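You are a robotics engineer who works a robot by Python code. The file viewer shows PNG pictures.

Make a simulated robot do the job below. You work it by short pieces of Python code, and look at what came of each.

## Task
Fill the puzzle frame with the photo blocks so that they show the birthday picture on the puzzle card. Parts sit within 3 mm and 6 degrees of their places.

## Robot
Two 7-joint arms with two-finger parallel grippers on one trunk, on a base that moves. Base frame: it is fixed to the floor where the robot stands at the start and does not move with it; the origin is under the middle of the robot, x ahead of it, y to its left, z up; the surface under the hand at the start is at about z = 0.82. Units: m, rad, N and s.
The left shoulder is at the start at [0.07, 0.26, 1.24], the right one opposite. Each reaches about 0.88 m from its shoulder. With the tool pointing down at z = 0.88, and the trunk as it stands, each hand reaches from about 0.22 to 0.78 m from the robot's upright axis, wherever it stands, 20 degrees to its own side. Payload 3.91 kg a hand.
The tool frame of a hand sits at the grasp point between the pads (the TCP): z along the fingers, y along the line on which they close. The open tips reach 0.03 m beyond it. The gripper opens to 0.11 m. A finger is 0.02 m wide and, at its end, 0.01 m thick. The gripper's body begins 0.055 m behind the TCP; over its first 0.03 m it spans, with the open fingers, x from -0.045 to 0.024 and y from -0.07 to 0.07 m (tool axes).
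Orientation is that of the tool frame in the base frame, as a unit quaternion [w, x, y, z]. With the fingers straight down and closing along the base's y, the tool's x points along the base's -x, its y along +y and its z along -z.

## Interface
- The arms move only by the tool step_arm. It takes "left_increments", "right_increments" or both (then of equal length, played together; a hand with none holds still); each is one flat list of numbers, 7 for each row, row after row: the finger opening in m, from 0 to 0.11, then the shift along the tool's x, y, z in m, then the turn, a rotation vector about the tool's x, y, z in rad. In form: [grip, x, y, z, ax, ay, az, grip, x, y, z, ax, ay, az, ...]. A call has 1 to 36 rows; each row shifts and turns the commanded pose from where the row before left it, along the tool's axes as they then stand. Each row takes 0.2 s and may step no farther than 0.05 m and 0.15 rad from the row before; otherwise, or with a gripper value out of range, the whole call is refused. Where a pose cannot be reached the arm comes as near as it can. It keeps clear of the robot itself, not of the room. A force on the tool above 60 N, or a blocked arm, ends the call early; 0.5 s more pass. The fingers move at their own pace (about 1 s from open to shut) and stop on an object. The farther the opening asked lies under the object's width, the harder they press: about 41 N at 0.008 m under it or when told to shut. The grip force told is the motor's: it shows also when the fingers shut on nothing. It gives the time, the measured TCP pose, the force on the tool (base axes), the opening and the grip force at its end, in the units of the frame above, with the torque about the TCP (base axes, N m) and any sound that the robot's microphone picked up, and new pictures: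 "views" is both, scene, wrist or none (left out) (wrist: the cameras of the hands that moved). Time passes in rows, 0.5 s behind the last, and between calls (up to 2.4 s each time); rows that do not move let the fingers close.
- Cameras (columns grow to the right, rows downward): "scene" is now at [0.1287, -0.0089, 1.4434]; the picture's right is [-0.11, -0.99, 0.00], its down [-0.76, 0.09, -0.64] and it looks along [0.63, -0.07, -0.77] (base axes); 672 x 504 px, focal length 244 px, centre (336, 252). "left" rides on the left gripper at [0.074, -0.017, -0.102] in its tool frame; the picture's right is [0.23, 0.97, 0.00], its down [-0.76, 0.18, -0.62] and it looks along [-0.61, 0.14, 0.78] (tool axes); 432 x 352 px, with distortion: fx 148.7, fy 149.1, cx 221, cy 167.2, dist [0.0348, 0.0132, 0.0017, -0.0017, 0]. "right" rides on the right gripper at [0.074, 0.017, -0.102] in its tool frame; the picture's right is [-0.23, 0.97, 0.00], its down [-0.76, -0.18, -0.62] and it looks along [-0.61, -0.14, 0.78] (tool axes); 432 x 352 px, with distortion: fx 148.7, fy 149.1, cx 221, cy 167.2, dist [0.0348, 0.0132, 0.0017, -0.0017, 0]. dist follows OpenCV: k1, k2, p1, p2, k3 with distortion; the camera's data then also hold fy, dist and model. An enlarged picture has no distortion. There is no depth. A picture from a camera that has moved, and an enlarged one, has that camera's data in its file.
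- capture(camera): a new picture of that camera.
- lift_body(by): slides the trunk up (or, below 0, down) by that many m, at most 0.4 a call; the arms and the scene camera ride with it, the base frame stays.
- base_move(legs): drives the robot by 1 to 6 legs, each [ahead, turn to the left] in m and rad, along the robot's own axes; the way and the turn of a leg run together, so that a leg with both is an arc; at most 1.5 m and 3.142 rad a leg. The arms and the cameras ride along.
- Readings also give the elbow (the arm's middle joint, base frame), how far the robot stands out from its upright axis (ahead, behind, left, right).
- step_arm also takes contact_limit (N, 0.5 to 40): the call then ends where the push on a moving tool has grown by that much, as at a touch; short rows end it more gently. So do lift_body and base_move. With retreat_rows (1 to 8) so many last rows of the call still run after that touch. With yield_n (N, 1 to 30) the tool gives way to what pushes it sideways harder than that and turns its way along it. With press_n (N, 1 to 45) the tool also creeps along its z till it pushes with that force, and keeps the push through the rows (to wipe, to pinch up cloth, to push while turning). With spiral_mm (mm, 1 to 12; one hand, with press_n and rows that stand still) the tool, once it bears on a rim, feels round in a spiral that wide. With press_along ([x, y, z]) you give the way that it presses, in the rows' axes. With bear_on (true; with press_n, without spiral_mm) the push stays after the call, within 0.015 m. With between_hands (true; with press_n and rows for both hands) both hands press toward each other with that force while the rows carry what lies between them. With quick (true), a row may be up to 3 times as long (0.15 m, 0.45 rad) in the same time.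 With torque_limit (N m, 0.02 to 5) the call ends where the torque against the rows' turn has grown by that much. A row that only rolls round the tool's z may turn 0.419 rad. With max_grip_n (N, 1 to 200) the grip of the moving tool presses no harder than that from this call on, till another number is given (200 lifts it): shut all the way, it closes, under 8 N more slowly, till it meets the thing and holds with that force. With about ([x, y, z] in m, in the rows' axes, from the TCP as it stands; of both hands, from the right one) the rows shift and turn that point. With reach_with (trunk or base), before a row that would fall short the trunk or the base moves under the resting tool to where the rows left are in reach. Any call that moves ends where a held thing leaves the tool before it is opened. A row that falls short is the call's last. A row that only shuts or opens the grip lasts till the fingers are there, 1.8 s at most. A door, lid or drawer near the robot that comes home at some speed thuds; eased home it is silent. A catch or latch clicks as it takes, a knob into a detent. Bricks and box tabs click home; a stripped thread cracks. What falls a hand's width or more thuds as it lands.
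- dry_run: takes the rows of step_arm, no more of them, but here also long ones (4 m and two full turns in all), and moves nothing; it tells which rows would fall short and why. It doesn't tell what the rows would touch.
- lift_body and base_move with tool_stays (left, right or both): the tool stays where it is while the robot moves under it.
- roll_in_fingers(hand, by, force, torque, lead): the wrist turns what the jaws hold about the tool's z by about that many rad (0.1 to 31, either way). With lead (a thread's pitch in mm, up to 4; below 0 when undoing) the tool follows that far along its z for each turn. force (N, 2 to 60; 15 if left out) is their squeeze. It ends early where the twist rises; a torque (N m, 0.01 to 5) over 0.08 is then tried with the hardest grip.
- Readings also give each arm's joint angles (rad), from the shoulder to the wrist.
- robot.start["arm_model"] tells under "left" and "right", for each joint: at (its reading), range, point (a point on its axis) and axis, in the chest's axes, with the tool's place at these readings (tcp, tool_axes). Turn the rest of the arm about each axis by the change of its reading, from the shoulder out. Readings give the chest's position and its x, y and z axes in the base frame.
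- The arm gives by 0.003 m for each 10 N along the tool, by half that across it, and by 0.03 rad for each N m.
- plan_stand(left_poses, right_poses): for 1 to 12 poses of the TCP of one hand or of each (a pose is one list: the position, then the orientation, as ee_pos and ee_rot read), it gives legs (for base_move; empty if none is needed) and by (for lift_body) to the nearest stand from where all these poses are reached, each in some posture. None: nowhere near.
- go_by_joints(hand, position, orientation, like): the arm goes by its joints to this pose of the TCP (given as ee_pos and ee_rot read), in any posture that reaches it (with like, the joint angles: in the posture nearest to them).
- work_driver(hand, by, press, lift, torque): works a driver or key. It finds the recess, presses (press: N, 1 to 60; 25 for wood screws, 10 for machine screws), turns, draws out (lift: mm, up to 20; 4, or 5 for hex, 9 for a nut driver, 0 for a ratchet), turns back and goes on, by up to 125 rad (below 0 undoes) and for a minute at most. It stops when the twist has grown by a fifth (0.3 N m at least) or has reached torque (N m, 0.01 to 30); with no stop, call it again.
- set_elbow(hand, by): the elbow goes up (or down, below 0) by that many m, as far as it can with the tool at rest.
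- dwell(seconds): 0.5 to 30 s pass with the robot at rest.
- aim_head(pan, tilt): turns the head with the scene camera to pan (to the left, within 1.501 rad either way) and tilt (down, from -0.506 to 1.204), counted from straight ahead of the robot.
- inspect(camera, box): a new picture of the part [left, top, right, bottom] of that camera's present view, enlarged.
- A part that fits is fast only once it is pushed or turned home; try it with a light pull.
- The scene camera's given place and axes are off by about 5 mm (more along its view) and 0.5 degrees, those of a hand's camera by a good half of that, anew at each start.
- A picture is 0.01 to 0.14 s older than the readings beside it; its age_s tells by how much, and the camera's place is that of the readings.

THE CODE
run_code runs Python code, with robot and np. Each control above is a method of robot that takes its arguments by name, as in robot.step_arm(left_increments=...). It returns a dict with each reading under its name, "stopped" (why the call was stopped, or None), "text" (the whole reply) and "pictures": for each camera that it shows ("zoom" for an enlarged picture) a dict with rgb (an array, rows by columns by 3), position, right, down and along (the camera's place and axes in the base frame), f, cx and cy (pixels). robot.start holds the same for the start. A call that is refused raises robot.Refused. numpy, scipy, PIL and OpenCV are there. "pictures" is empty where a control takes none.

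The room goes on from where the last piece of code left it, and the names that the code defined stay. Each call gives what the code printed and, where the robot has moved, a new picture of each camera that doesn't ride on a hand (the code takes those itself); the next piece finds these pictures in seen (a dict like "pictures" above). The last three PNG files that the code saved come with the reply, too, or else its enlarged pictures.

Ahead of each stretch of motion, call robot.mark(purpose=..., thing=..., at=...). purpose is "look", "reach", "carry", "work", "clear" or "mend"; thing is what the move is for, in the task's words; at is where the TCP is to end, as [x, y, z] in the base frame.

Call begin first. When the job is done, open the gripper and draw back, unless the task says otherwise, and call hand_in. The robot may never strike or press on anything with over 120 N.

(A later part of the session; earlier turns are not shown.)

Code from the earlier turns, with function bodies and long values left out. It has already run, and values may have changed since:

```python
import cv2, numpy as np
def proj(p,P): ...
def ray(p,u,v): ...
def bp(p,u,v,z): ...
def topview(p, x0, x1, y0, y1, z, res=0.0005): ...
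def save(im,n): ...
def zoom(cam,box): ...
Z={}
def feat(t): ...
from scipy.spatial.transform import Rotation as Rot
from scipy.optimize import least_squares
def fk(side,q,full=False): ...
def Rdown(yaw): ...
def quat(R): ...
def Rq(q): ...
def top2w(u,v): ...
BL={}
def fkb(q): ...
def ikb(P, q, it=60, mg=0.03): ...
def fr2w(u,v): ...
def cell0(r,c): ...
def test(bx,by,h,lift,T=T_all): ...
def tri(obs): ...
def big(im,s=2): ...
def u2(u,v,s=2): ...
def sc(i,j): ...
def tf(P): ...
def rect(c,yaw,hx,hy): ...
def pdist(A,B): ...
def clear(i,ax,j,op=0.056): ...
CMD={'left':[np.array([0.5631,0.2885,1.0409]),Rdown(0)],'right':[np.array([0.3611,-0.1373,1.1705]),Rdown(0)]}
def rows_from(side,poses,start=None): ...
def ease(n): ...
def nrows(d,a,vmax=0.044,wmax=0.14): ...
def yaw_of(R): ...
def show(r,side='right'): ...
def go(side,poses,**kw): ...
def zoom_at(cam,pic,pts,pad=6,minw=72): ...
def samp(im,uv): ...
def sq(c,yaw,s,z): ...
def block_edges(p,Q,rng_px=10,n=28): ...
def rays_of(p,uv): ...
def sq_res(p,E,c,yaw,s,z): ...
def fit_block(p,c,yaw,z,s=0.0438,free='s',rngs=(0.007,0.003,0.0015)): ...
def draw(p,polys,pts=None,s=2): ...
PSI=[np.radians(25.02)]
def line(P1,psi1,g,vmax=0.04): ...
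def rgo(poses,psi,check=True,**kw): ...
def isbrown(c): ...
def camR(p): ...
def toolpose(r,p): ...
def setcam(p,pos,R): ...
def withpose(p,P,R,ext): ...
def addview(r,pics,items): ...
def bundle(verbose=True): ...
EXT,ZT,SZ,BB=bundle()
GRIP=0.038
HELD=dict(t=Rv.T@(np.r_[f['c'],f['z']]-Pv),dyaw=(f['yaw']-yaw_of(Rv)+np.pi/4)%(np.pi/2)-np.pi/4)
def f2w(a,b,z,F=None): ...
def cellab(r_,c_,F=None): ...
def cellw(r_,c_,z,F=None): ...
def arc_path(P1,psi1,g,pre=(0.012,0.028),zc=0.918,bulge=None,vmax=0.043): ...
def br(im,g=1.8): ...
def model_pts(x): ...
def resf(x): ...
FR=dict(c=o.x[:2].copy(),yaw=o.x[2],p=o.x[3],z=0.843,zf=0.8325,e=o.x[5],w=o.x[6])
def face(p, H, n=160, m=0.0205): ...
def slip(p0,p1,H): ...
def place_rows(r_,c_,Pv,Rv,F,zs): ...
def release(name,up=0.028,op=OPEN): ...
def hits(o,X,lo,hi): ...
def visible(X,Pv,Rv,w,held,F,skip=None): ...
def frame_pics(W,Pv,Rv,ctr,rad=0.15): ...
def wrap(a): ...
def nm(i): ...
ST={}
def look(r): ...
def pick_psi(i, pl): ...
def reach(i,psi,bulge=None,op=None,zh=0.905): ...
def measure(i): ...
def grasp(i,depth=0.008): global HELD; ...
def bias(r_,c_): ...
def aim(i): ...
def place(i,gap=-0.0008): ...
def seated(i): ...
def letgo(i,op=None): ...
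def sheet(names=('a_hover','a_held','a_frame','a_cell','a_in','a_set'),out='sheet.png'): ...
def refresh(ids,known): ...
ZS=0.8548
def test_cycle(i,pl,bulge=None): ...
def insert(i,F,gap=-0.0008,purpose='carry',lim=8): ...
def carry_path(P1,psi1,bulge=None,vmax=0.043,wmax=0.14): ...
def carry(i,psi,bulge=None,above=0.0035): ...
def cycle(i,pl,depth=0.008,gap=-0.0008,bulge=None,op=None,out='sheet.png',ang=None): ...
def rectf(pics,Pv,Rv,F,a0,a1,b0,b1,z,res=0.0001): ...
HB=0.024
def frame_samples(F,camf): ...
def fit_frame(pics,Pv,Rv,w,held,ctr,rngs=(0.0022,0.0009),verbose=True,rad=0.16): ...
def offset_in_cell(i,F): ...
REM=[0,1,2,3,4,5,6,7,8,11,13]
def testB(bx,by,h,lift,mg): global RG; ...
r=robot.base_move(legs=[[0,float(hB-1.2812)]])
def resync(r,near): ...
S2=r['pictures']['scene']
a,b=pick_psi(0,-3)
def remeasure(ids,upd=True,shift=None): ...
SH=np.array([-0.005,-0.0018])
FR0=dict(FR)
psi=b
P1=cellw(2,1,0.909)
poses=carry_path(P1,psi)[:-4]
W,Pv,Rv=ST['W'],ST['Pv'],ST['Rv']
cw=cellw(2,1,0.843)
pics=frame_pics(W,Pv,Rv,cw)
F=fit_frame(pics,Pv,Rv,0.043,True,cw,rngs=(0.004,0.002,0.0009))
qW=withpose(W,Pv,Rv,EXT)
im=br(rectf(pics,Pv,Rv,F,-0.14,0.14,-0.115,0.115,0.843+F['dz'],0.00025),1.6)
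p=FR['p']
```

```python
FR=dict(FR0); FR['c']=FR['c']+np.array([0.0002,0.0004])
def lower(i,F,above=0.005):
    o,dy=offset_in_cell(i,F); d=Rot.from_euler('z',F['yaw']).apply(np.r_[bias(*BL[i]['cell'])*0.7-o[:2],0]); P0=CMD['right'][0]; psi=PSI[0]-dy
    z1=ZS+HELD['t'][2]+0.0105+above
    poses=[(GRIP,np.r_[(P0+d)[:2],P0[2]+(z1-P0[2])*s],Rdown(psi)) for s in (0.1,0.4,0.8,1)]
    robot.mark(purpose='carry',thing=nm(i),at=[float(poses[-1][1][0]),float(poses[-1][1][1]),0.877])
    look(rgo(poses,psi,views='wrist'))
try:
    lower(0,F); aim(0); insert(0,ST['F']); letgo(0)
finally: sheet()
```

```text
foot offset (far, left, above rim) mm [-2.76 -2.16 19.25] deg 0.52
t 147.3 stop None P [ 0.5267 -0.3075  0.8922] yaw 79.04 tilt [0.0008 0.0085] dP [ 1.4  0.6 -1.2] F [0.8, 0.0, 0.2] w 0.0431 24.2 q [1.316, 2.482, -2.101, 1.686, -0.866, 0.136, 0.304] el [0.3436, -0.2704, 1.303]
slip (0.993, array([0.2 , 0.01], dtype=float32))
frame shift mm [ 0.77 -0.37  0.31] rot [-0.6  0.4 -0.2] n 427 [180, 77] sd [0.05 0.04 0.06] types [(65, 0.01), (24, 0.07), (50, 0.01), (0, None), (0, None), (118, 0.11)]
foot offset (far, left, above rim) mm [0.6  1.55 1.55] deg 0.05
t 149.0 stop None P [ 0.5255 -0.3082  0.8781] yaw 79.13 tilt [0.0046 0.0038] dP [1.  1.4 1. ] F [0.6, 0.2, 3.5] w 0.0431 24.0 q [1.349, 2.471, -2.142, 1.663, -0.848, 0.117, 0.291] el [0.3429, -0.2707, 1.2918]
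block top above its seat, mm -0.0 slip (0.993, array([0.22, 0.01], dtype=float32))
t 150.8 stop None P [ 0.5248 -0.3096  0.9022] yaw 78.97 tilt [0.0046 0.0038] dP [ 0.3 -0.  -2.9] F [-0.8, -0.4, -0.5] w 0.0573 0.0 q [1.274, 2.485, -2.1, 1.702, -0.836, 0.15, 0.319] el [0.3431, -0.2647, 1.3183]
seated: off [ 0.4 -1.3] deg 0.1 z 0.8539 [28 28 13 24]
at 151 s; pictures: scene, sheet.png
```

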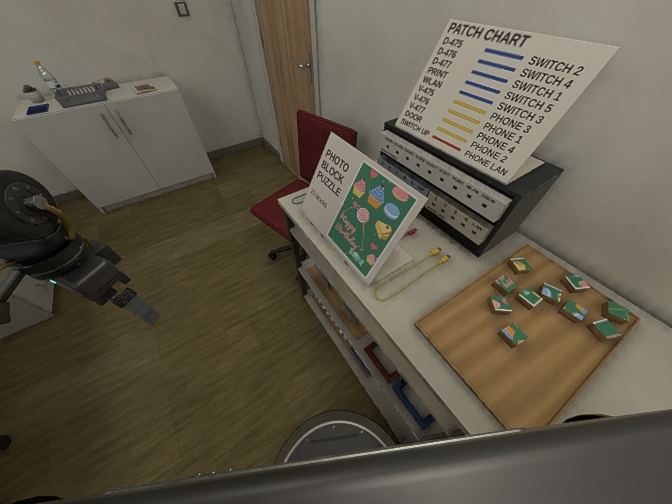

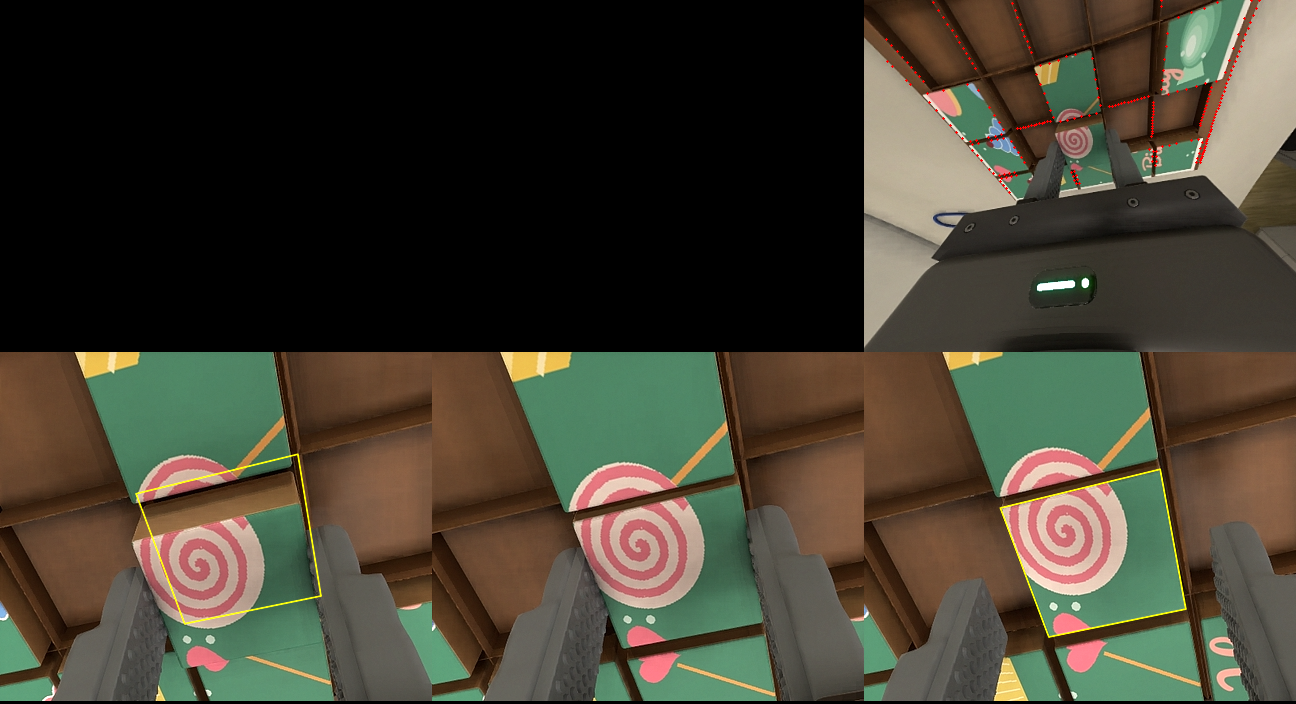

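```python
FR['c']=FR['c']+np.array([0.0002,-0.0003])
test_cycle(1,-3)
cycle(1,-3)
```

```text
1 -3 -398 -281 every row is in reach
== block 1 (0, 3) yaws -398 -281
t 155.0 stop None P [0.9092 0.1013 0.905 ] yaw -38.43 tilt [0.0051 0.0025] dP [-1.6  0.4  0. ] F [-0.1, 0.0, 0.0] w 0.0573 0.0 q [1.368, 1.159, -1.562, 0.67, -1.391, 0.089, 2.679] el [0.6856, 0.0407, 1.2093]
block 1 seen off by [1.5 1.8] -0.0 z 0.8505 [28 28 25 24] 0.06
t 156.6 stop None P [0.9131 0.1037 0.8719] yaw -38.43 tilt [0.0051 0.0025] dP [ 0.   0.8 -0. ] F [0.3, -0.6, 1.0] w 0.0431 21.1 q [1.29, 1.096, -1.574, 0.559, -1.321, 0.147, 2.641] el [0.6843, 0.0635, 1.1892]
held mm [ 0.12 -0.05 21.9 ] 0.02 [25 12 28  3] top z 0.8502
t 161.9 stop None P [ 0.6028 -0.4165  0.8906] yaw 79.13 tilt [-0.0007  0.0072] dP [ 0.7  1.2 -1.6] F [0.3, -0.2, -0.8] w 0.0428 24.1 q [1.288, 2.147, -2.396, 1.016, -0.634, 0.632, 0.229] el [0.458, -0.2437, 1.2774]
slip (0.993, array([0.05, 0.  ], dtype=float32))
frame shift mm [-0.54  0.23  0.37] rot [-2.9 -0.3 -0.5] n 142 [41, 91] sd [0.05 0.07 0.11] types [(34, -0.0), (0, None), (11, 0.08), (31, -0.08), (37, -0.0), (19, -0.21)]
foot offset (far, left, above rim) mm [0.33 1.66 0.85] deg -0.15
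t 163.7 stop None P [ 0.6006 -0.4177  0.8756] yaw 79.04 tilt [-0.001   0.0044] dP [-0.6  1.2 -0.3] F [0.5, 0.2, 6.5] w 0.0428 24.2 q [1.347, 2.131, -2.459, 0.977, -0.621, 0.632, 0.223] el [0.4606, -0.2418, 1.265]
block top above its seat, mm -0.6 slip (0.993, array([0.02, 0.02], dtype=float32))
t 165.8 stop None P [ 0.6016 -0.4177  0.9034] yaw 79.13 tilt [-0.0041  0.0018] dP [ 0.4  1.2 -0.5] F [-0.4, 0.1, -0.1] w 0.0569 0.2 q [1.239, 2.157, -2.353, 1.037, -0.642, 0.637, 0.23] el [0.4581, -0.2418, 1.284]
seated: off [ 0.4 -0.3] deg -0.1 z 0.8547 [28 28 28 27]
at 166 s; pictures: scene, sheet.png
```

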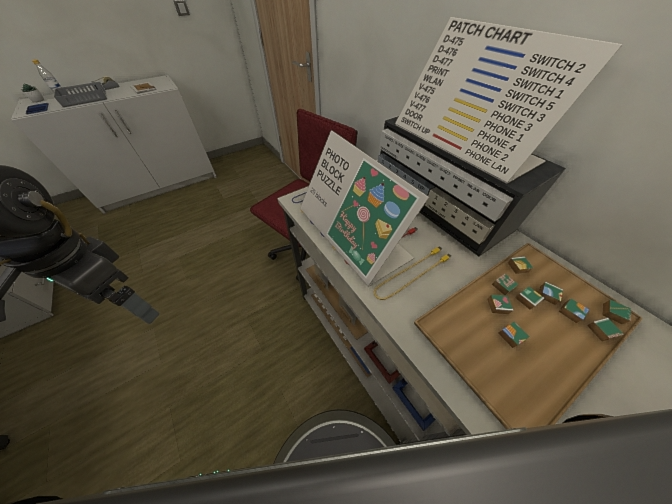

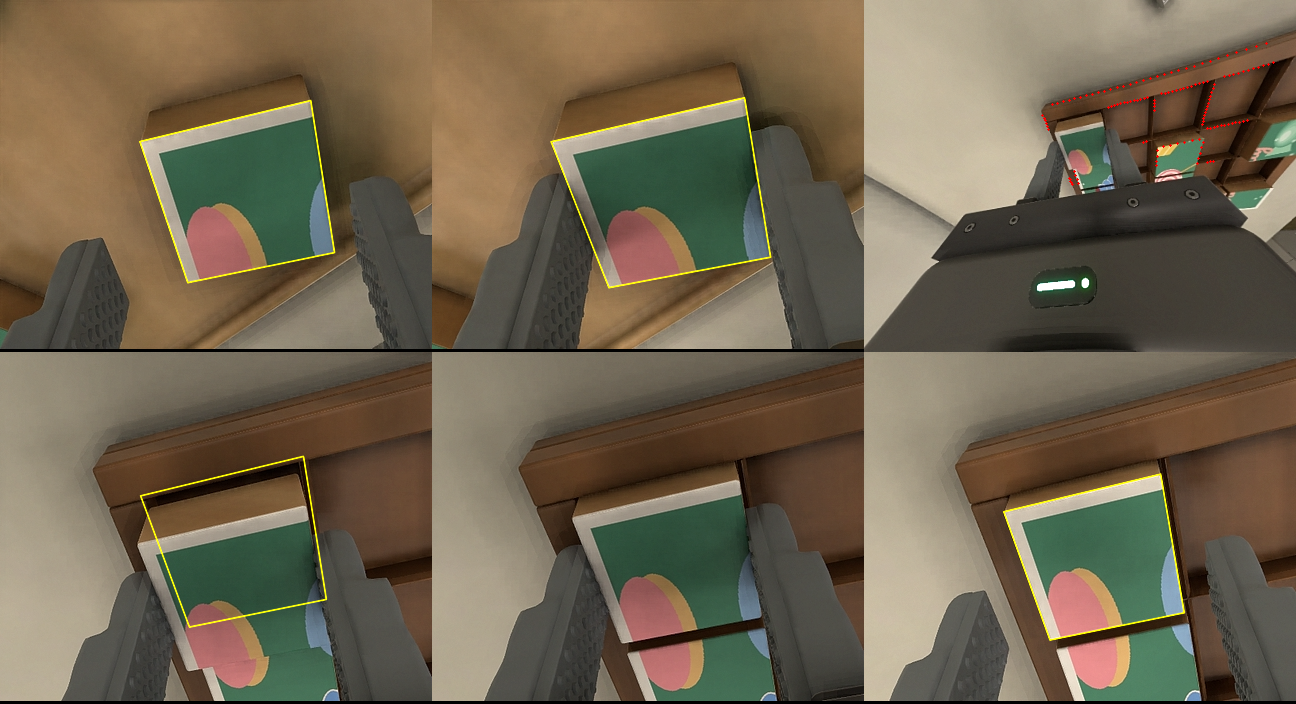

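```python
carry.__defaults__=(None,0.0062)
def test_ang(i,a,b):
    global pick_psi
    old=pick_psi; pick_psi=lambda i,pl:(a,b)
    try: test_cycle(i,0)
    finally: pick_psi=old
a,b=pick_psi(3,-5); test_ang(3,a,b); test_ang(3,a,b+2*np.pi)
try: reach(3,a); measure(3)
finally: sheet()
zz=zoom('scene',[470,170,640,298]); save(br(zz['rgb'],1.5),'a.png')
```

```text
3 0 -307 -461 every row is in reach
3 0 -307 -101 every row is in reach
t 170.3 stop None P [0.8653 0.2395 0.9062] yaw 53.33 tilt [0.0018 0.0098] dP [2.5 0.  1.2] F [-1.5, 0.2, -0.5] w 0.0569 0.0 q [1.506, 1.042, -1.782, 1.021, -1.318, 0.115, 1.555] el [0.6915, 0.0855, 1.2273]
block 3 seen off by [2.9 0.7] 0.1 z 0.8503 [15 28 18 28] 0.06
at 170 s; pictures: scene, sheet.png, a.png
```

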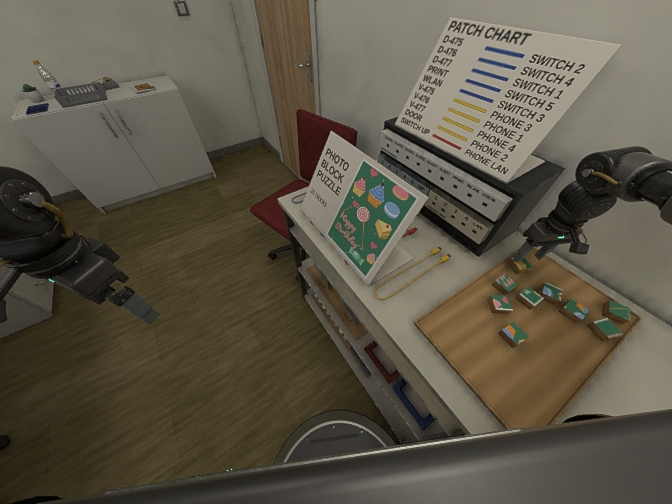

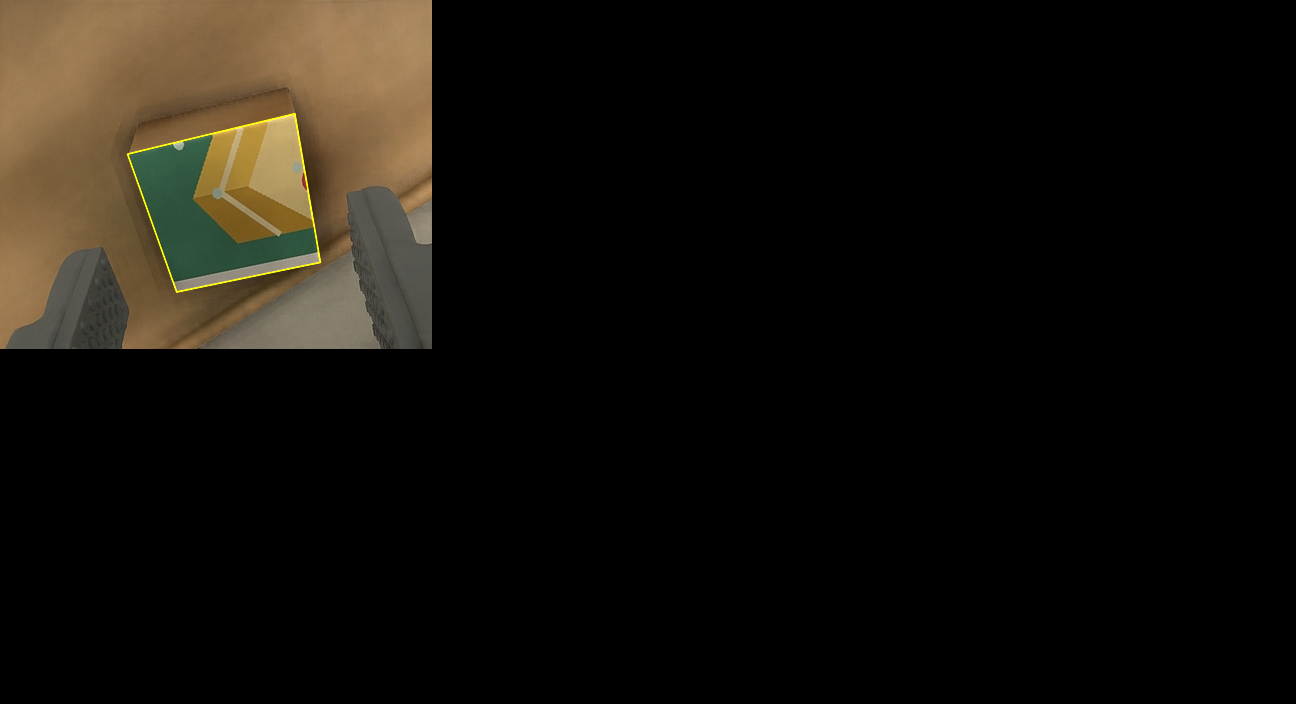

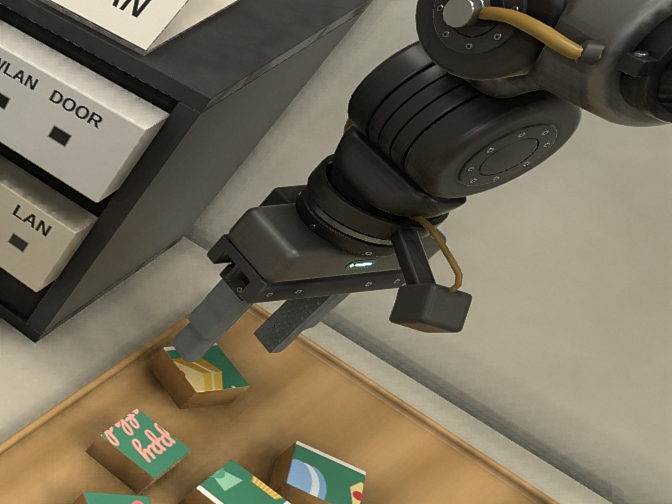

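```python
def carry_ok(i,psi):
    P1=cellw(*BL[i]['cell'],0.893); poses=carry_path(P1,psi)
    if len(poses)>33: poses=poses[:2]+poses[3::2]+poses[-1:]
    poses+=[(GRIP,P1+[0,0,-0.018],Rdown(psi+0.03)),(GRIP,P1+[0,0,-0.018],Rdown(psi-0.03))]
    t=robot.dry_run(right_increments=rows_from('right',poses))['text']; print(round(np.degrees(psi)),t[:300]); return 'every row' in t
try:
    grasp(3)
    if not carry_ok(3,b): b=b+2*np.pi; assert carry_ok(3,b)
    carry(3,b); aim(3); insert(3,ST['F']); letgo(3)
finally: sheet()
```

```text
t 172.3 stop None P [0.8641 0.2409 0.8715] yaw 53.33 tilt [0.0027 0.0125] dP [ 0.6  1.1 -0.3] F [0.0, 0.1, 0.9] w 0.0432 23.6 q [1.456, 1.021, -1.815, 0.993, -1.241, 0.138, 1.557] el [0.6897, 0.0929, 1.2087]
held mm [-0.84 -0.14 22.17] 0.11 [27  8 28  0] top z 0.8498
-461 every row is in reach
t 178.6 stop None P [ 0.5105 -0.4     0.891 ] yaw -100.55 tilt [-0.0054  0.0033] dP [ 1.2 -0.6 -2.7] F [0.0, -0.2, 0.1] w 0.0432 23.7 q [1.511, 2.515, -1.988, 1.246, -1.157, 0.187, 3.004] el [0.3292, -0.2735, 1.2425]
slip (0.991, array([0.08, 0.01], dtype=float32))
frame shift mm [-0.7  -0.79 -0.06] rot [ 1.5  2.6 -0.6] n 383 [157, 120] sd [0.05 0.04 0.03] types [(49, -0.05), (37, 0.06), (88, -0.01), (0, None), (0, None), (103, 0.45)]
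foot offset (far, left, above rim) mm [2.17 0.09 2.22] deg 0.23
t 180.4 stop None P [ 0.5071 -0.3985  0.8766] yaw -101.12 tilt [-0.0005 -0.0056] dP [-0.1  0.3  0.4] F [0.1, -1.2, 4.5] w 0.0432 24.2 q [1.548, 2.515, -2.018, 1.234, -1.14, 0.161, 3.004] el [0.3286, -0.2754, 1.2346]
block top above its seat, mm -0.7 slip (0.99, array([0.08, 0.04], dtype=float32))
t 182.2 stop None P [ 0.5087 -0.3988  0.9012] yaw -101.03 tilt [-0.001   0.0044] dP [ 1.5 -0.  -3. ] F [-0.8, 0.0, 0.9] w 0.0569 0.0 q [1.494, 2.527, -1.96, 1.267, -1.175, 0.192, 3.016] el [0.3266, -0.2764, 1.2496]
seated: off [-0.4  0.4] deg -0.3 z 0.8546 [25 28 28 20]
at 182 s; pictures: scene, sheet.png
```

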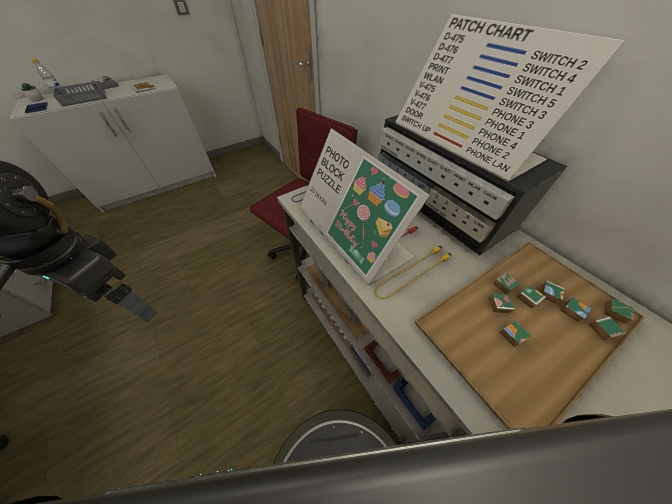

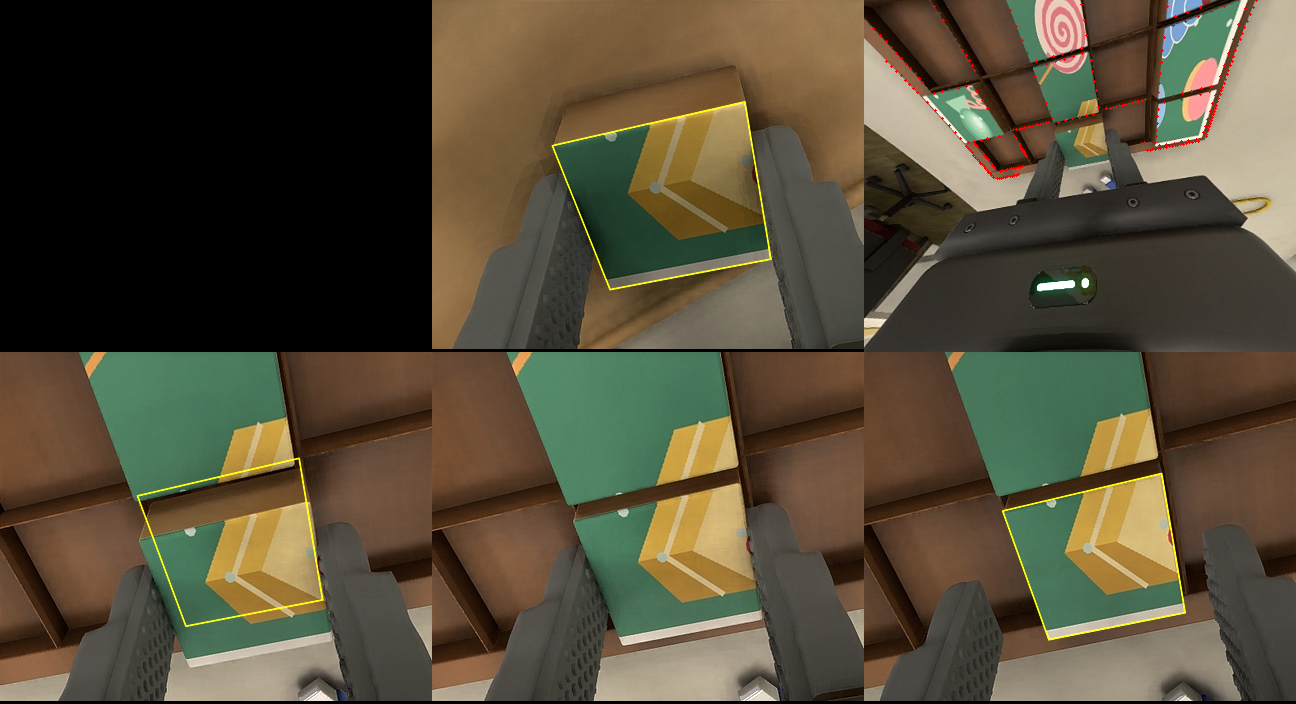

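```python
FR['c']=FR['c']+np.array([-0.0002,-0.0002])
for i in (2,4,5,6,7,8): BL[i]['w']=BL[i]['w']+np.array([0.0018,0.001])
for i in (11,13): BL[i]['w']=BL[i]['w']+np.array([0.0035,0.0015])
def carry_high(i,psi):
    r_,c_=BL[i]['cell']; P1=f2w(*(np.array(cellab(r_,c_))+0.7*bias(r_,c_)),0.91); P1[:2]-=(Rdown(psi)@HELD['t'])[:2]; psi=psi-HELD['dyaw']*0.6
    poses=carry_path(P1,psi)[:-4]
    robot.mark(purpose='carry',thing=nm(i),at=[float(P1[0]),float(P1[1]),0.877])
    r=rgo(poses,psi,views='wrist'); look(r)
    assert r['stopped'] is None and r['right_grip_width']>0.041
def cycle2(i,pl,depth=0.008,gap=-0.0008,op=None):
    a,b=pick_psi(i,pl); print('== block',i,BL[i]['cell'],'yaws',round(np.degrees(a)),round(np.degrees(b)))
    try:
        reach(i,a,None,op); measure(i); grasp(i,depth); carry_high(i,b); aim(i); lower(i,ST['F'],0.0058); aim(i); insert(i,ST['F'],gap); letgo(i)
    finally: sheet()
test_cycle(6,-3)
cycle2(6,-3)
```

```text
6 -3 -390 -281 right hand would fall short: row 3, 4, 5, 6 (row 3: joint 5, 7 at its end (1 is at the shoulder); short by 0.043 m and 0.087 rad; another posture of the arm reaches the last pose; with reach_with the robot looks for a place from which the rows are in reach)
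== block 6 (4, 1) yaws -390 -281
Traceback (most recent call last):
  File "code51", line 16, in <module>
    cycle2(6,-3)
    ~~~~~~^^^^^^
  File "code51", line 13, in cycle2
    reach(i,a,None,op); measure(i); grasp(i,depth); carry_high(i,b); aim(i); lower(i,ST['F'],0.0058); aim(i); insert(i,ST['F'],gap); letgo(i)
    ~~~~~^^^^^^^^^^^^^
  File "code25", line 14, in reach
    return look(rgo(poses,psi,views='wrist'))
                ~~~^^^^^^^^^^^^^^^^^^^^^^^^^
  File "code15", line 10, in rgo
    if 'every row is in reach' not in d: raise Exception(d)
                                         ^^^^^^^^^^^^^^^^^^
Exception: right hand would fall short: row 6 (row 6: joint 5, 7 at its end (1 is at the shoulder); short by 0.034 m and 0.07 rad; another posture of the arm reaches the last pose; with reach_with the robot looks for a place from which the rows are in reach)
at 182 s; pictures: scene, sheet.png
```

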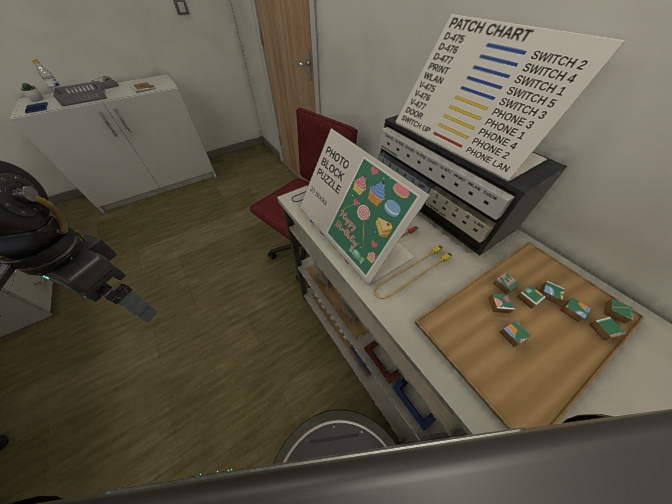

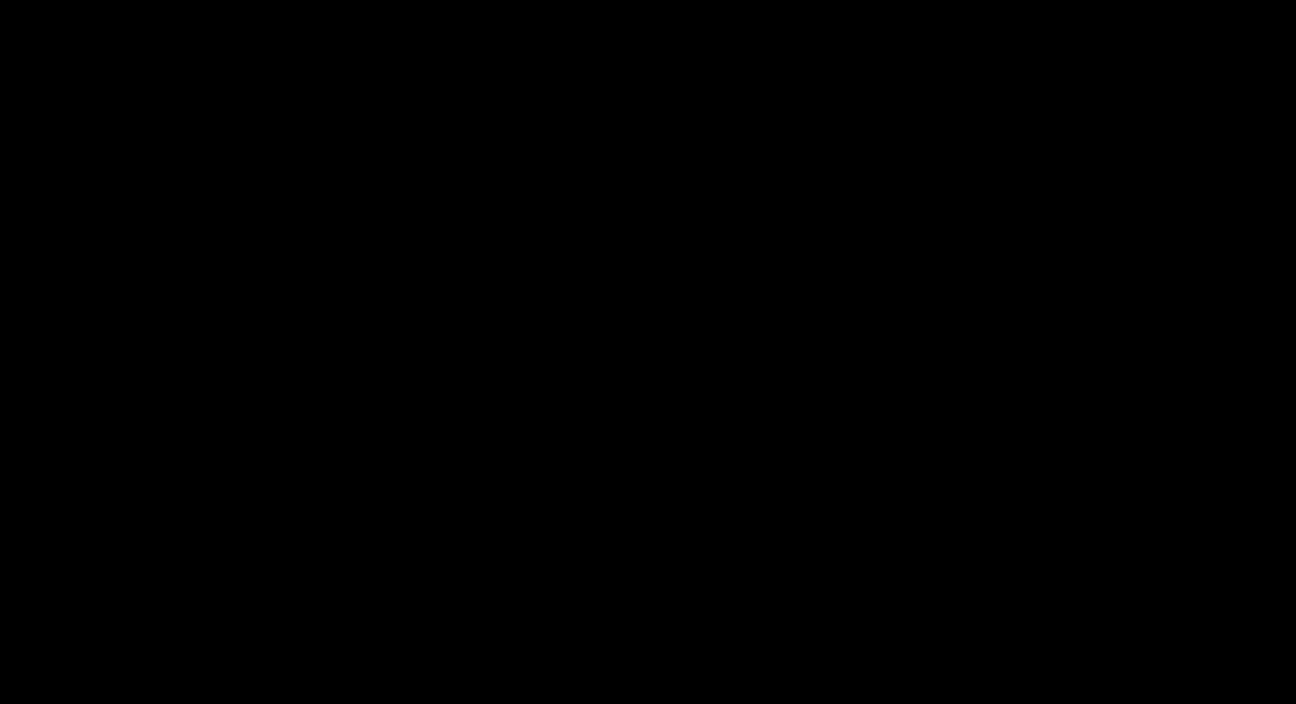

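```python
test_cycle(5,-2)
cycle2(5,-2)
```

```text
5 -2 -275 -191 every row is in reach
== block 5 (1, 2) yaws -275 -191
t 188.1 stop None P [0.8109 0.0808 0.9059] yaw 85.38 tilt [0.0002 0.0057] dP [ 0.4 -0.1  0.9] F [0.8, -0.2, -0.4] w 0.0569 0.0 q [1.187, 1.492, -1.396, 1.464, -1.354, -0.003, 0.965] el [0.6429, -0.0763, 1.226]
block 5 seen off by [0.1 2. ] -0.2 z 0.8504 [28 28 28 24] 0.05
t 190.4 stop None P [0.8107 0.0826 0.8726] yaw 84.73 tilt [-0.0026  0.0058] dP [1.2 0.3 0.7] F [0.2, 0.5, 0.1] w 0.043 23.9 q [1.115, 1.464, -1.429, 1.435, -1.251, 0.002, 0.974] el [0.645, -0.0675, 1.2123]
held mm [ 0.66 -0.06 21.37] 0.12 [28 11 28  5] top z 0.8508
t 194.5 stop None P [ 0.5651 -0.3632  0.9073] yaw 169.33 tilt [-0.0032  0.0083] dP [ 1.4 -0.4 -2.7] F [0.3, -0.1, -0.4] w 0.043 24.6 q [1.117, 2.321, -2.187, 1.443, -0.641, 0.412, -1.244] el [0.4089, -0.2493, 1.3274]
slip (0.981, array([ 0.05, -0.01], dtype=float32))
frame shift mm [-0.71  0.39 -0.13] rot [ 9.7 -2.7 -0.7] n 279 [137, 132] sd [0.03 0.07 0.09] types [(0, None), (13, -0.09), (119, 0.01), (0, None), (0, None), (137, 0.01)]
foot offset (far, left, above rim) mm [ 1.65  0.58 19.08] deg 0.08
t 195.7 stop None P [ 0.5649 -0.3623  0.8903] yaw 169.33 tilt [-0.0032  0.0083] dP [ 3.   0.8 -2.2] F [-0.3, -0.9, -0.6] w 0.043 24.3 q [1.161, 2.304, -2.234, 1.421, -0.625, 0.398, -1.246] el [0.4121, -0.2528, 1.3153]
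slip (0.982, array([ 0.03, -0.01], dtype=float32))
frame shift mm [-0.36  0.68 -0.43] rot [ 9.2 -3.1  0.3] n 263 [119, 124] sd [0.03 0.08 0.1 ] types [(0, None), (13, -0.09), (112, 0.01), (0, None), (0, None), (118, -0.03)]
foot offset (far, left, above rim) mm [ 1.21 -0.07  2.46] deg 0.03
t 197.4 stop None P [ 0.561  -0.3625  0.8756] yaw 169.33 tilt [0.0002 0.002 ] dP [0.2 0.3 0.2] F [1.4, -0.2, 6.5] w 0.043 24.8 q [1.203, 2.29, -2.281, 1.403, -0.609, 0.38, -1.25] el [0.4169, -0.2526, 1.2999]
block top above its seat, mm -0.2 slip (0.982, array([ 0.03, -0.02], dtype=float32))
t 199.7 stop None P [ 0.5625 -0.3628  0.9009] yaw 169.33 tilt [-0.0016  0.0042] dP [ 1.7 -0.  -2.5] F [-0.2, -0.1, -0.9] w 0.0567 0.1 q [1.126, 2.32, -2.208, 1.445, -0.623, 0.405, -1.239] el [0.4076, -0.2532, 1.3234]
seated: off [-0.4 -0. ] deg 0.1 z 0.8547 [28 28 28 20]
at 200 s; pictures: scene, sheet.png
```

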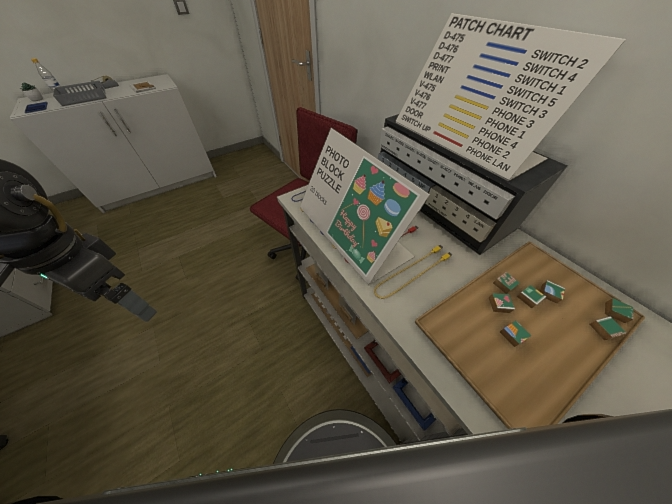

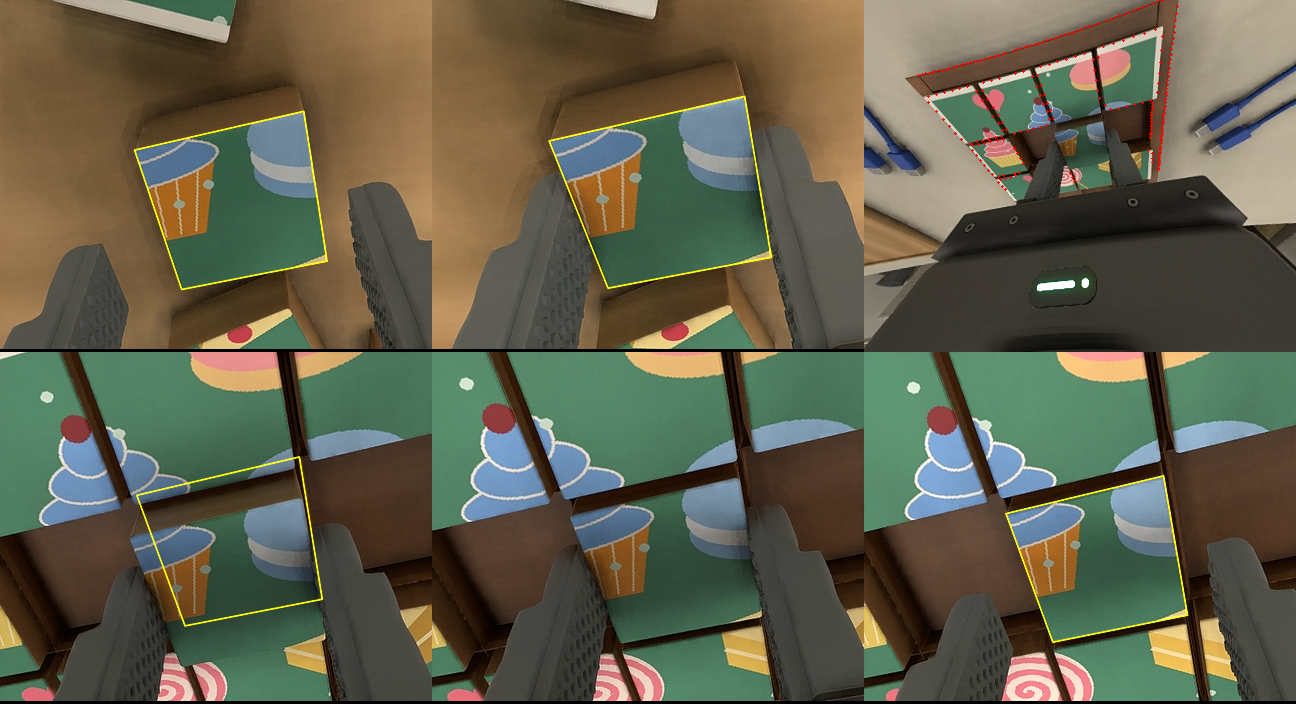

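```python
import inspect as _insp
_ls=least_squares
def _ls_frame(fun,x0,loss=None,f_scale=1,x_scale=None):
    def g(x):
        r_=fun(x); d=r_[:-6]; return np.r_[np.sign(d)*f_scale*np.sqrt(np.log1p((d/f_scale)**2)),r_[-6:]*[1,1,1,1.6,1.6,1]]
    return _ls(g,x0,x_scale=x_scale)
_ff=fit_frame
def fit_frame(*a,**k):
    global least_squares
    least_squares=_ls_frame
    try: return _ff(*a,**k)
    finally: least_squares=_ls
W,Pv,Rv=ST['W'],ST['Pv'],ST['Rv']; cw=cellw(1,2,0.843)
pics=frame_pics(W,Pv,Rv,cw); F=fit_frame(pics,Pv,Rv,0.057,False,cw); F=_ff(pics,Pv,Rv,0.057,False,cw)
test_cycle(6,-1); test_cycle(6,-3)
```

```text
frame shift mm [0.34 0.3  0.14] rot [ 0.4 -0.3 -0.6] n 299 [135, 140] sd [0.03 0.04 0.08] types [(0, None), (13, -0.0), (103, 0.01), (0, None), (0, None), (159, 0.27)]
frame shift mm [ 0.28 -0.04 -0.2 ] rot [ 7.4 -6.7 -0.1] n 299 [131, 137] sd [0.03 0.07 0.1 ] types [(0, None), (13, -0.06), (102, 0.01), (0, None), (0, None), (153, 0.05)]
6 -1 -210 -101 every row is in reach
6 -3 -390 -281 every row is in reach
at 200 s; pictures: scene, 446_zoom.png, 447_zoom.png, 448_zoom.png
```

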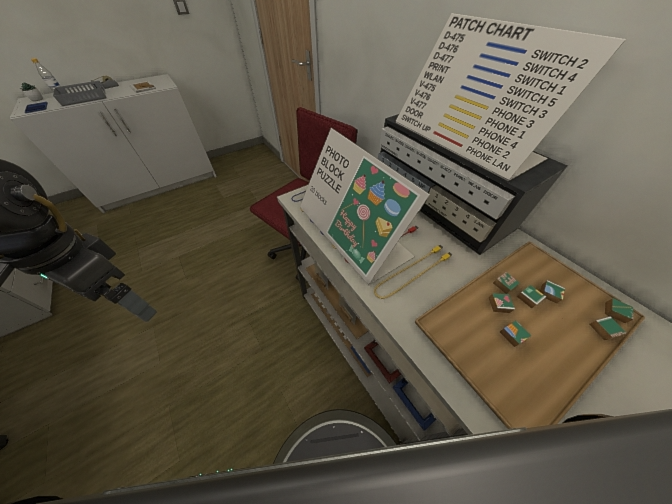

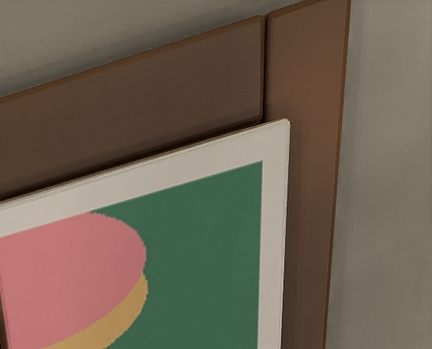

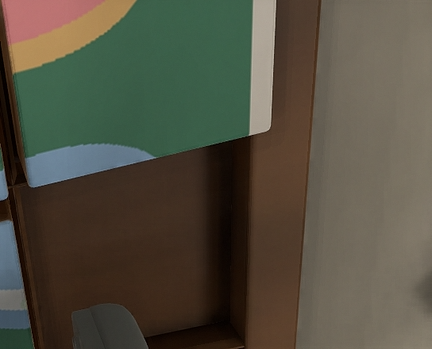

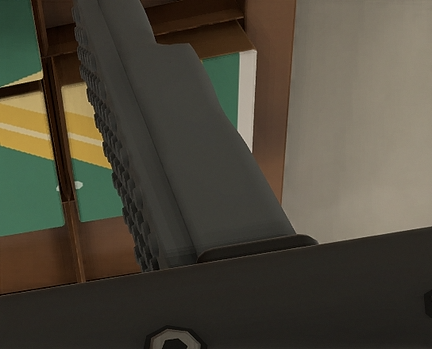

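```python
cycle2(6,-1)
```

```text
== block 6 (4, 1) yaws -210 -101
t 203.0 stop None P [0.8082 0.0093 0.9036] yaw 149.84 tilt [-0.0028  0.0049] dP [ 0.4 -0.8 -1.4] F [0.2, -0.4, 0.5] w 0.0567 0.1 q [0.974, 1.623, -1.285, 1.456, -1.265, 0.07, -0.279] el [0.6203, -0.1163, 1.238]
block 6 seen off by [-0.4  2.3] -0.5 z 0.8503 [27 27 28 28] 0.07
t 204.6 stop None P [0.8069 0.0124 0.8721] yaw 149.26 tilt [-0.0047  0.0054] dP [-0.1  0.2  0.3] F [-0.7, -0.1, -0.5] w 0.0432 20.8 q [0.92, 1.59, -1.333, 1.435, -1.161, 0.072, -0.258] el [0.6256, -0.107, 1.2306]
held mm [ 5.900e-01 -2.000e-02  2.135e+01] 0.16 [27  9 28  7] top z 0.8502
t 209.1 stop None P [ 0.4335 -0.2905  0.908 ] yaw -100.87 tilt [0.0021 0.0069] dP [ 0.4 -0.3 -2. ] F [-0.5, 0.1, -0.4] w 0.0431 24.8 q [0.859, 2.431, -2.464, 1.963, -0.141, 0.136, -2.691] el [0.3828, -0.2335, 1.3986]
slip (0.991, array([0.06, 0.02], dtype=float32))
frame shift mm [-0.99 -0.36  0.13] rot [ 0.1  0.2 -0.6] n 251 [104, 115] sd [0.04 0.03 0.08] types [(2, -0.13), (2, 0.27), (65, 0.01), (0, None), (0, None), (150, 0.12)]
foot offset (far, left, above rim) mm [ 1.91 -0.33 19.5 ] deg -0.13
t 210.3 stop None P [ 0.4318 -0.2902  0.8889] yaw -100.46 tilt [0.0008 0.0084] dP [ 0.2 -0.6 -3.5] F [0.4, 0.2, -0.1] w 0.0431 24.4 q [0.913, 2.407, -2.508, 1.939, -0.136, 0.112, -2.705] el [0.3829, -0.2369, 1.3838]
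slip (0.992, array([0.06, 0.02], dtype=float32))
frame shift mm [-0.61  1.14  0.11] rot [ 0.1  0.2 -0.1] n 221 [96, 90] sd [0.04 0.04 0.09] types [(2, -0.28), (0, None), (57, 0.02), (0, None), (0, None), (127, 0.15)]
foot offset (far, left, above rim) mm [ 0.45 -0.8   1.09] deg 0.36
t 212.1 stop None P [ 0.433  -0.2895  0.8746] yaw -100.96 tilt [0.0003 0.0028] dP [ 1.3 -0.7 -0.7] F [0.3, 0.1, 7.8] w 0.0431 24.1 q [0.956, 2.384, -2.539, 1.922, -0.136, 0.087, -2.695] el [0.3877, -0.2378, 1.368]
block top above its seat, mm -0.9 slip (0.991, array([0.08, 0.03], dtype=float32))
t 214.3 stop None P [ 0.4326 -0.29    0.9023] yaw -100.96 tilt [-0.0013  0.0015] dP [ 0.9 -1.2 -1. ] F [0.4, 0.1, -0.2] w 0.0571 0.1 q [0.869, 2.417, -2.48, 1.962, -0.133, 0.119, -2.688] el [0.3878, -0.2358, 1.3968]
seated: off [0.  0.3] deg -0.1 z 0.8547 [27 28 28 28]
at 214 s; pictures: scene, sheet.png
```

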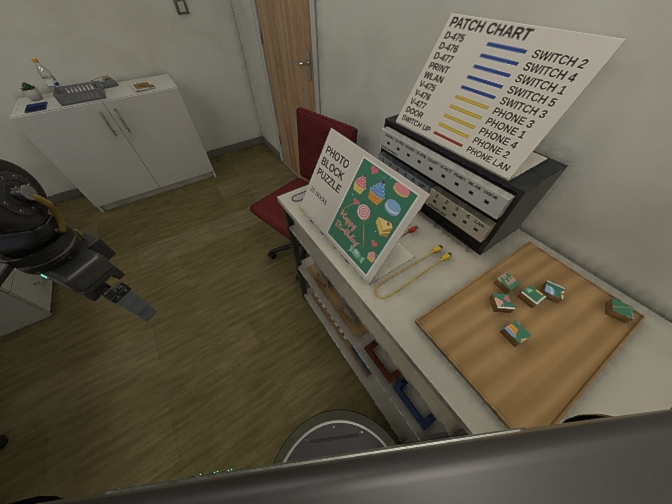

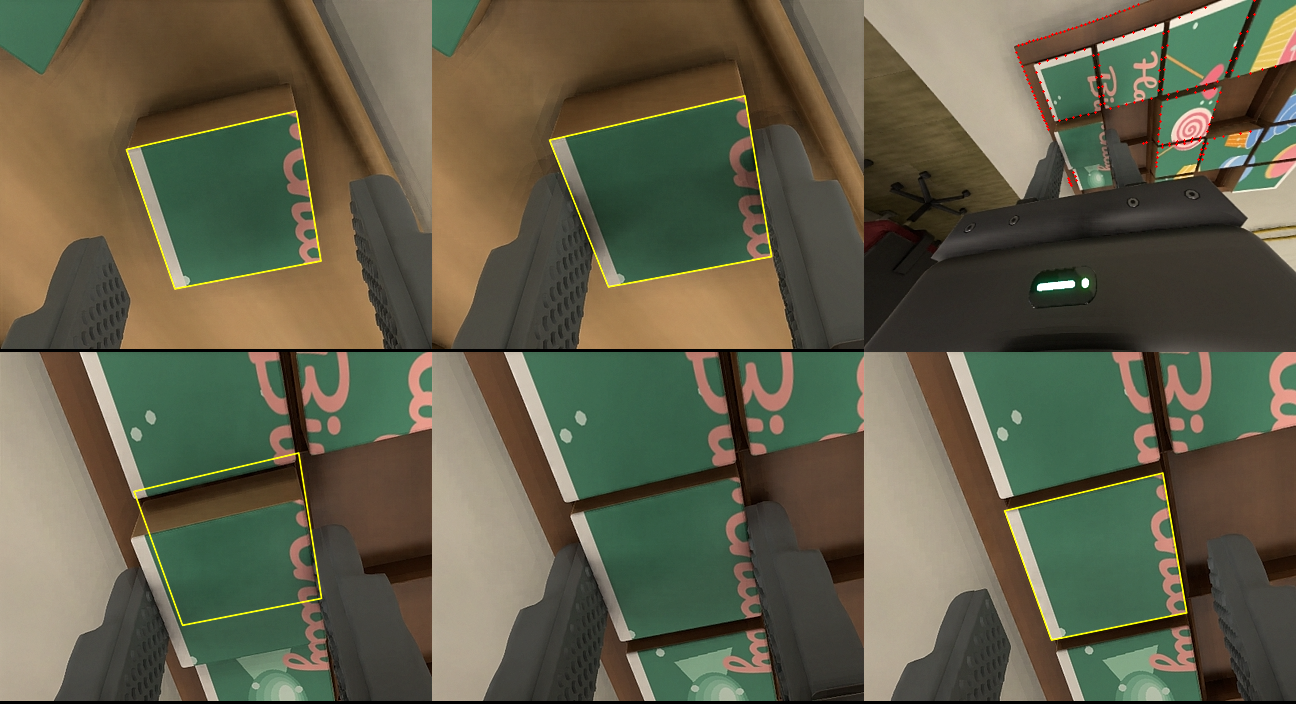

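```python
SEAT=ZS-HB-FR['z']
def lower(i,F,above=0.003):
    o,dy=offset_in_cell(i,F); d=Rot.from_euler('z',F['yaw']).apply(np.r_[bias(*BL[i]['cell'])*0.7-o[:2],0]); P0=CMD['right'][0]; psi=PSI[0]-dy
    z1=P0[2]-(o[2]-above)
    poses=[(GRIP,np.r_[(P0+d)[:2],P0[2]+(z1-P0[2])*s],Rdown(psi)) for s in (0.1,0.4,0.8,1)]
    robot.mark(purpose='carry',thing=nm(i),at=[float(poses[-1][1][0]),float(poses[-1][1][1]),0.877])
    look(rgo(poses,psi,views='wrist'))
def insert(i,F,gap=-0.0005,purpose='carry',lim=8):
    r_,c_=BL[i]['cell']; o,dy=offset_in_cell(i,F)
    d=Rot.from_euler('z',F['yaw']).apply(np.r_[bias(r_,c_)*0.7-o[:2],0]); P0=CMD['right'][0]; psi=PSI[0]-dy
    zend=P0[2]-(o[2]-SEAT-gap); n=max(3,int(np.ceil((P0[2]-zend)/0.003)))
    zs=[P0[2]-0.0003]+list(np.linspace(P0[2],zend,n+1)[1:])
    poses=[(GRIP,np.r_[(P0+d)[:2],z],Rdown(psi)) for z in zs]
    robot.mark(purpose=purpose,thing=nm(i),at=poses[-1][1].tolist())
    r=rgo(poses,psi,views='wrist',contact_limit=lim); W,Pv,Rv=look(r)
    if r['stopped']: CMD['right'][0][2]=Pv[2]
    zs_=zoom_at('right',withpose(W,Pv,Rv,EXT),sq(Pv[:2],psi,0.085,0.85),pad=3); s=slip(ST['zg'],zs_,HELD)
    top=Pv[2]-HELD['t'][2]; print('block top above its seat, mm',round((top-ZS)*1000,1),'slip',s)
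    save(zs_['rgb'],'a_in.png')
    assert top-ZS<max(gap,0)+0.0028 and np.abs(s[1]).max()<0.7
def cycle2(i,pl,depth=0.008,gap=-0.0005,op=None):
    a,b=pick_psi(i,pl); print('== block',i,BL[i]['cell'],'yaws',round(np.degrees(a)),round(np.degrees(b)))
    try:
        reach(i,a,None,op); measure(i); grasp(i,depth); carry_high(i,b); aim(i); lower(i,ST['F']); aim(i); insert(i,ST['F'],gap); letgo(i)
    finally: sheet()
for i in (2,4): BL[i]['w']=BL[i]['w']+np.array([0,0.002])
test_cycle(2,-2); test_cycle(2,-4)
```

```text
2 -2 -81 -191 every row is in reach
2 -4 -261 -371 every row is in reach
at 214 s; pictures: scene
```

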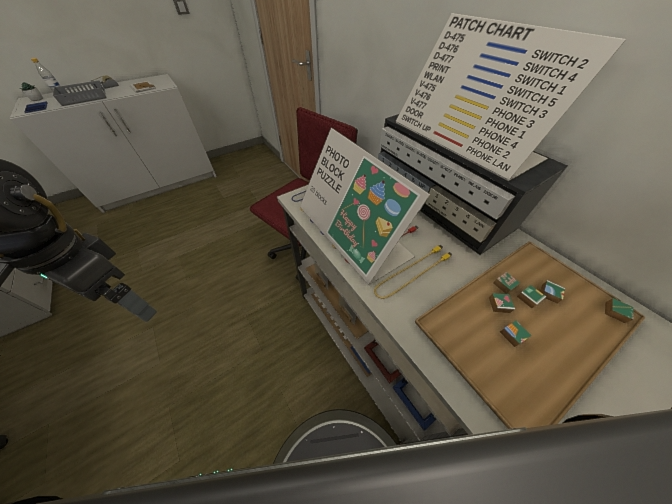

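```python
cycle2(2,-2)
```

```text
== block 2 (3, 2) yaws -81 -191
t 218.5 stop None P [0.8896 0.0024 0.9039] yaw -80.83 tilt [0.0021 0.0087] dP [ 0.5  0.3 -1.1] F [-0.2, -0.1, 0.3] w 0.0571 0.0 q [1.119, 1.377, -1.203, 0.789, -1.454, 0.0, -2.99] el [0.6611, -0.0417, 1.1983]
block 2 seen off by [-1.4 -0.1] -0.0 z 0.8512 [28 22 28 28] 0.08
t 220.5 stop None P [0.8877 0.0011 0.8718] yaw -81.33 tilt [-0.0004  0.0056] dP [ 0.6 -0.6 -0.5] F [-0.2, -0.8, 0.4] w 0.043 23.9 q [1.054, 1.351, -1.312, 0.785, -1.316, 0.103, -2.943] el [0.6605, -0.0351, 1.1907]
held mm [ 0.16 -0.07 21.04] 0.22 [25  8 27  4] top z 0.851
t 224.9 stop None P [ 0.4718 -0.3457  0.9067] yaw 169.33 tilt [-0.0012  0.0081] dP [ 1.2 -0.5 -3.3] F [-0.5, -0.2, 0.1] w 0.043 23.6 q [1.178, 2.553, -2.206, 1.677, -0.691, 0.251, -1.34] el [0.3192, -0.2624, 1.3367]
slip (0.982, array([ 0.04, -0.01], dtype=float32))
frame shift mm [-0.85  0.8  -0.11] rot [0.2 0.1 0. ] n 340 [74, 156] sd [0.07 0.04 0.08] types [(2, 0.12), (23, 0.0), (53, -0.0), (0, None), (0, None), (152, 0.02)]
foot offset (far, left, above rim) mm [ 2.46 -0.6  19.54] deg 0.15
t 226.2 stop None P [ 0.4701 -0.3464  0.8911] yaw 169.33 tilt [-0.0012  0.0081] dP [ 1.8 -2.2 -2.4] F [0.0, -0.6, -0.7] w 0.043 24.1 q [1.216, 2.545, -2.244, 1.662, -0.677, 0.229, -1.351] el [0.32, -0.2656, 1.3272]
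slip (0.982, array([ 0.04, -0.03], dtype=float32))
frame shift mm [ 0.4   0.01 -0.56] rot [ 0.   0.2 -1.3] n 334 [69, 157] sd [0.07 0.04 0.08] types [(2, 0.12), (22, 0.02), (51, -0.01), (0, None), (0, None), (151, 0.05)]
foot offset (far, left, above rim) mm [-1.1  -0.78  3.57] deg 0.25
t 227.9 stop None P [ 0.4711 -0.3445  0.8754] yaw 168.75 tilt [-0.0014  0.0062] dP [ 1.6 -0.9 -1.8] F [-0.2, 0.6, 1.6] w 0.043 24.8 q [1.255, 2.529, -2.278, 1.639, -0.668, 0.211, -1.347] el [0.3254, -0.2683, 1.3133]
block top above its seat, mm -0.0 slip (0.984, array([ 0.03, -0.03], dtype=float32))
t 229.4 stop None P [ 0.4716 -0.3452  0.9022] yaw 168.86 tilt [-0.0014  0.0062] dP [ 2.1 -1.6 -3. ] F [0.1, -0.6, 0.6] w 0.0571 0.1 q [1.185, 2.55, -2.222, 1.681, -0.677, 0.239, -1.328] el [0.3208, -0.2629, 1.3389]
seated: off [0.4 0.1] deg -0.4 z 0.8549 [27 28 28 28]
at 229 s; pictures: scene, sheet.png
```

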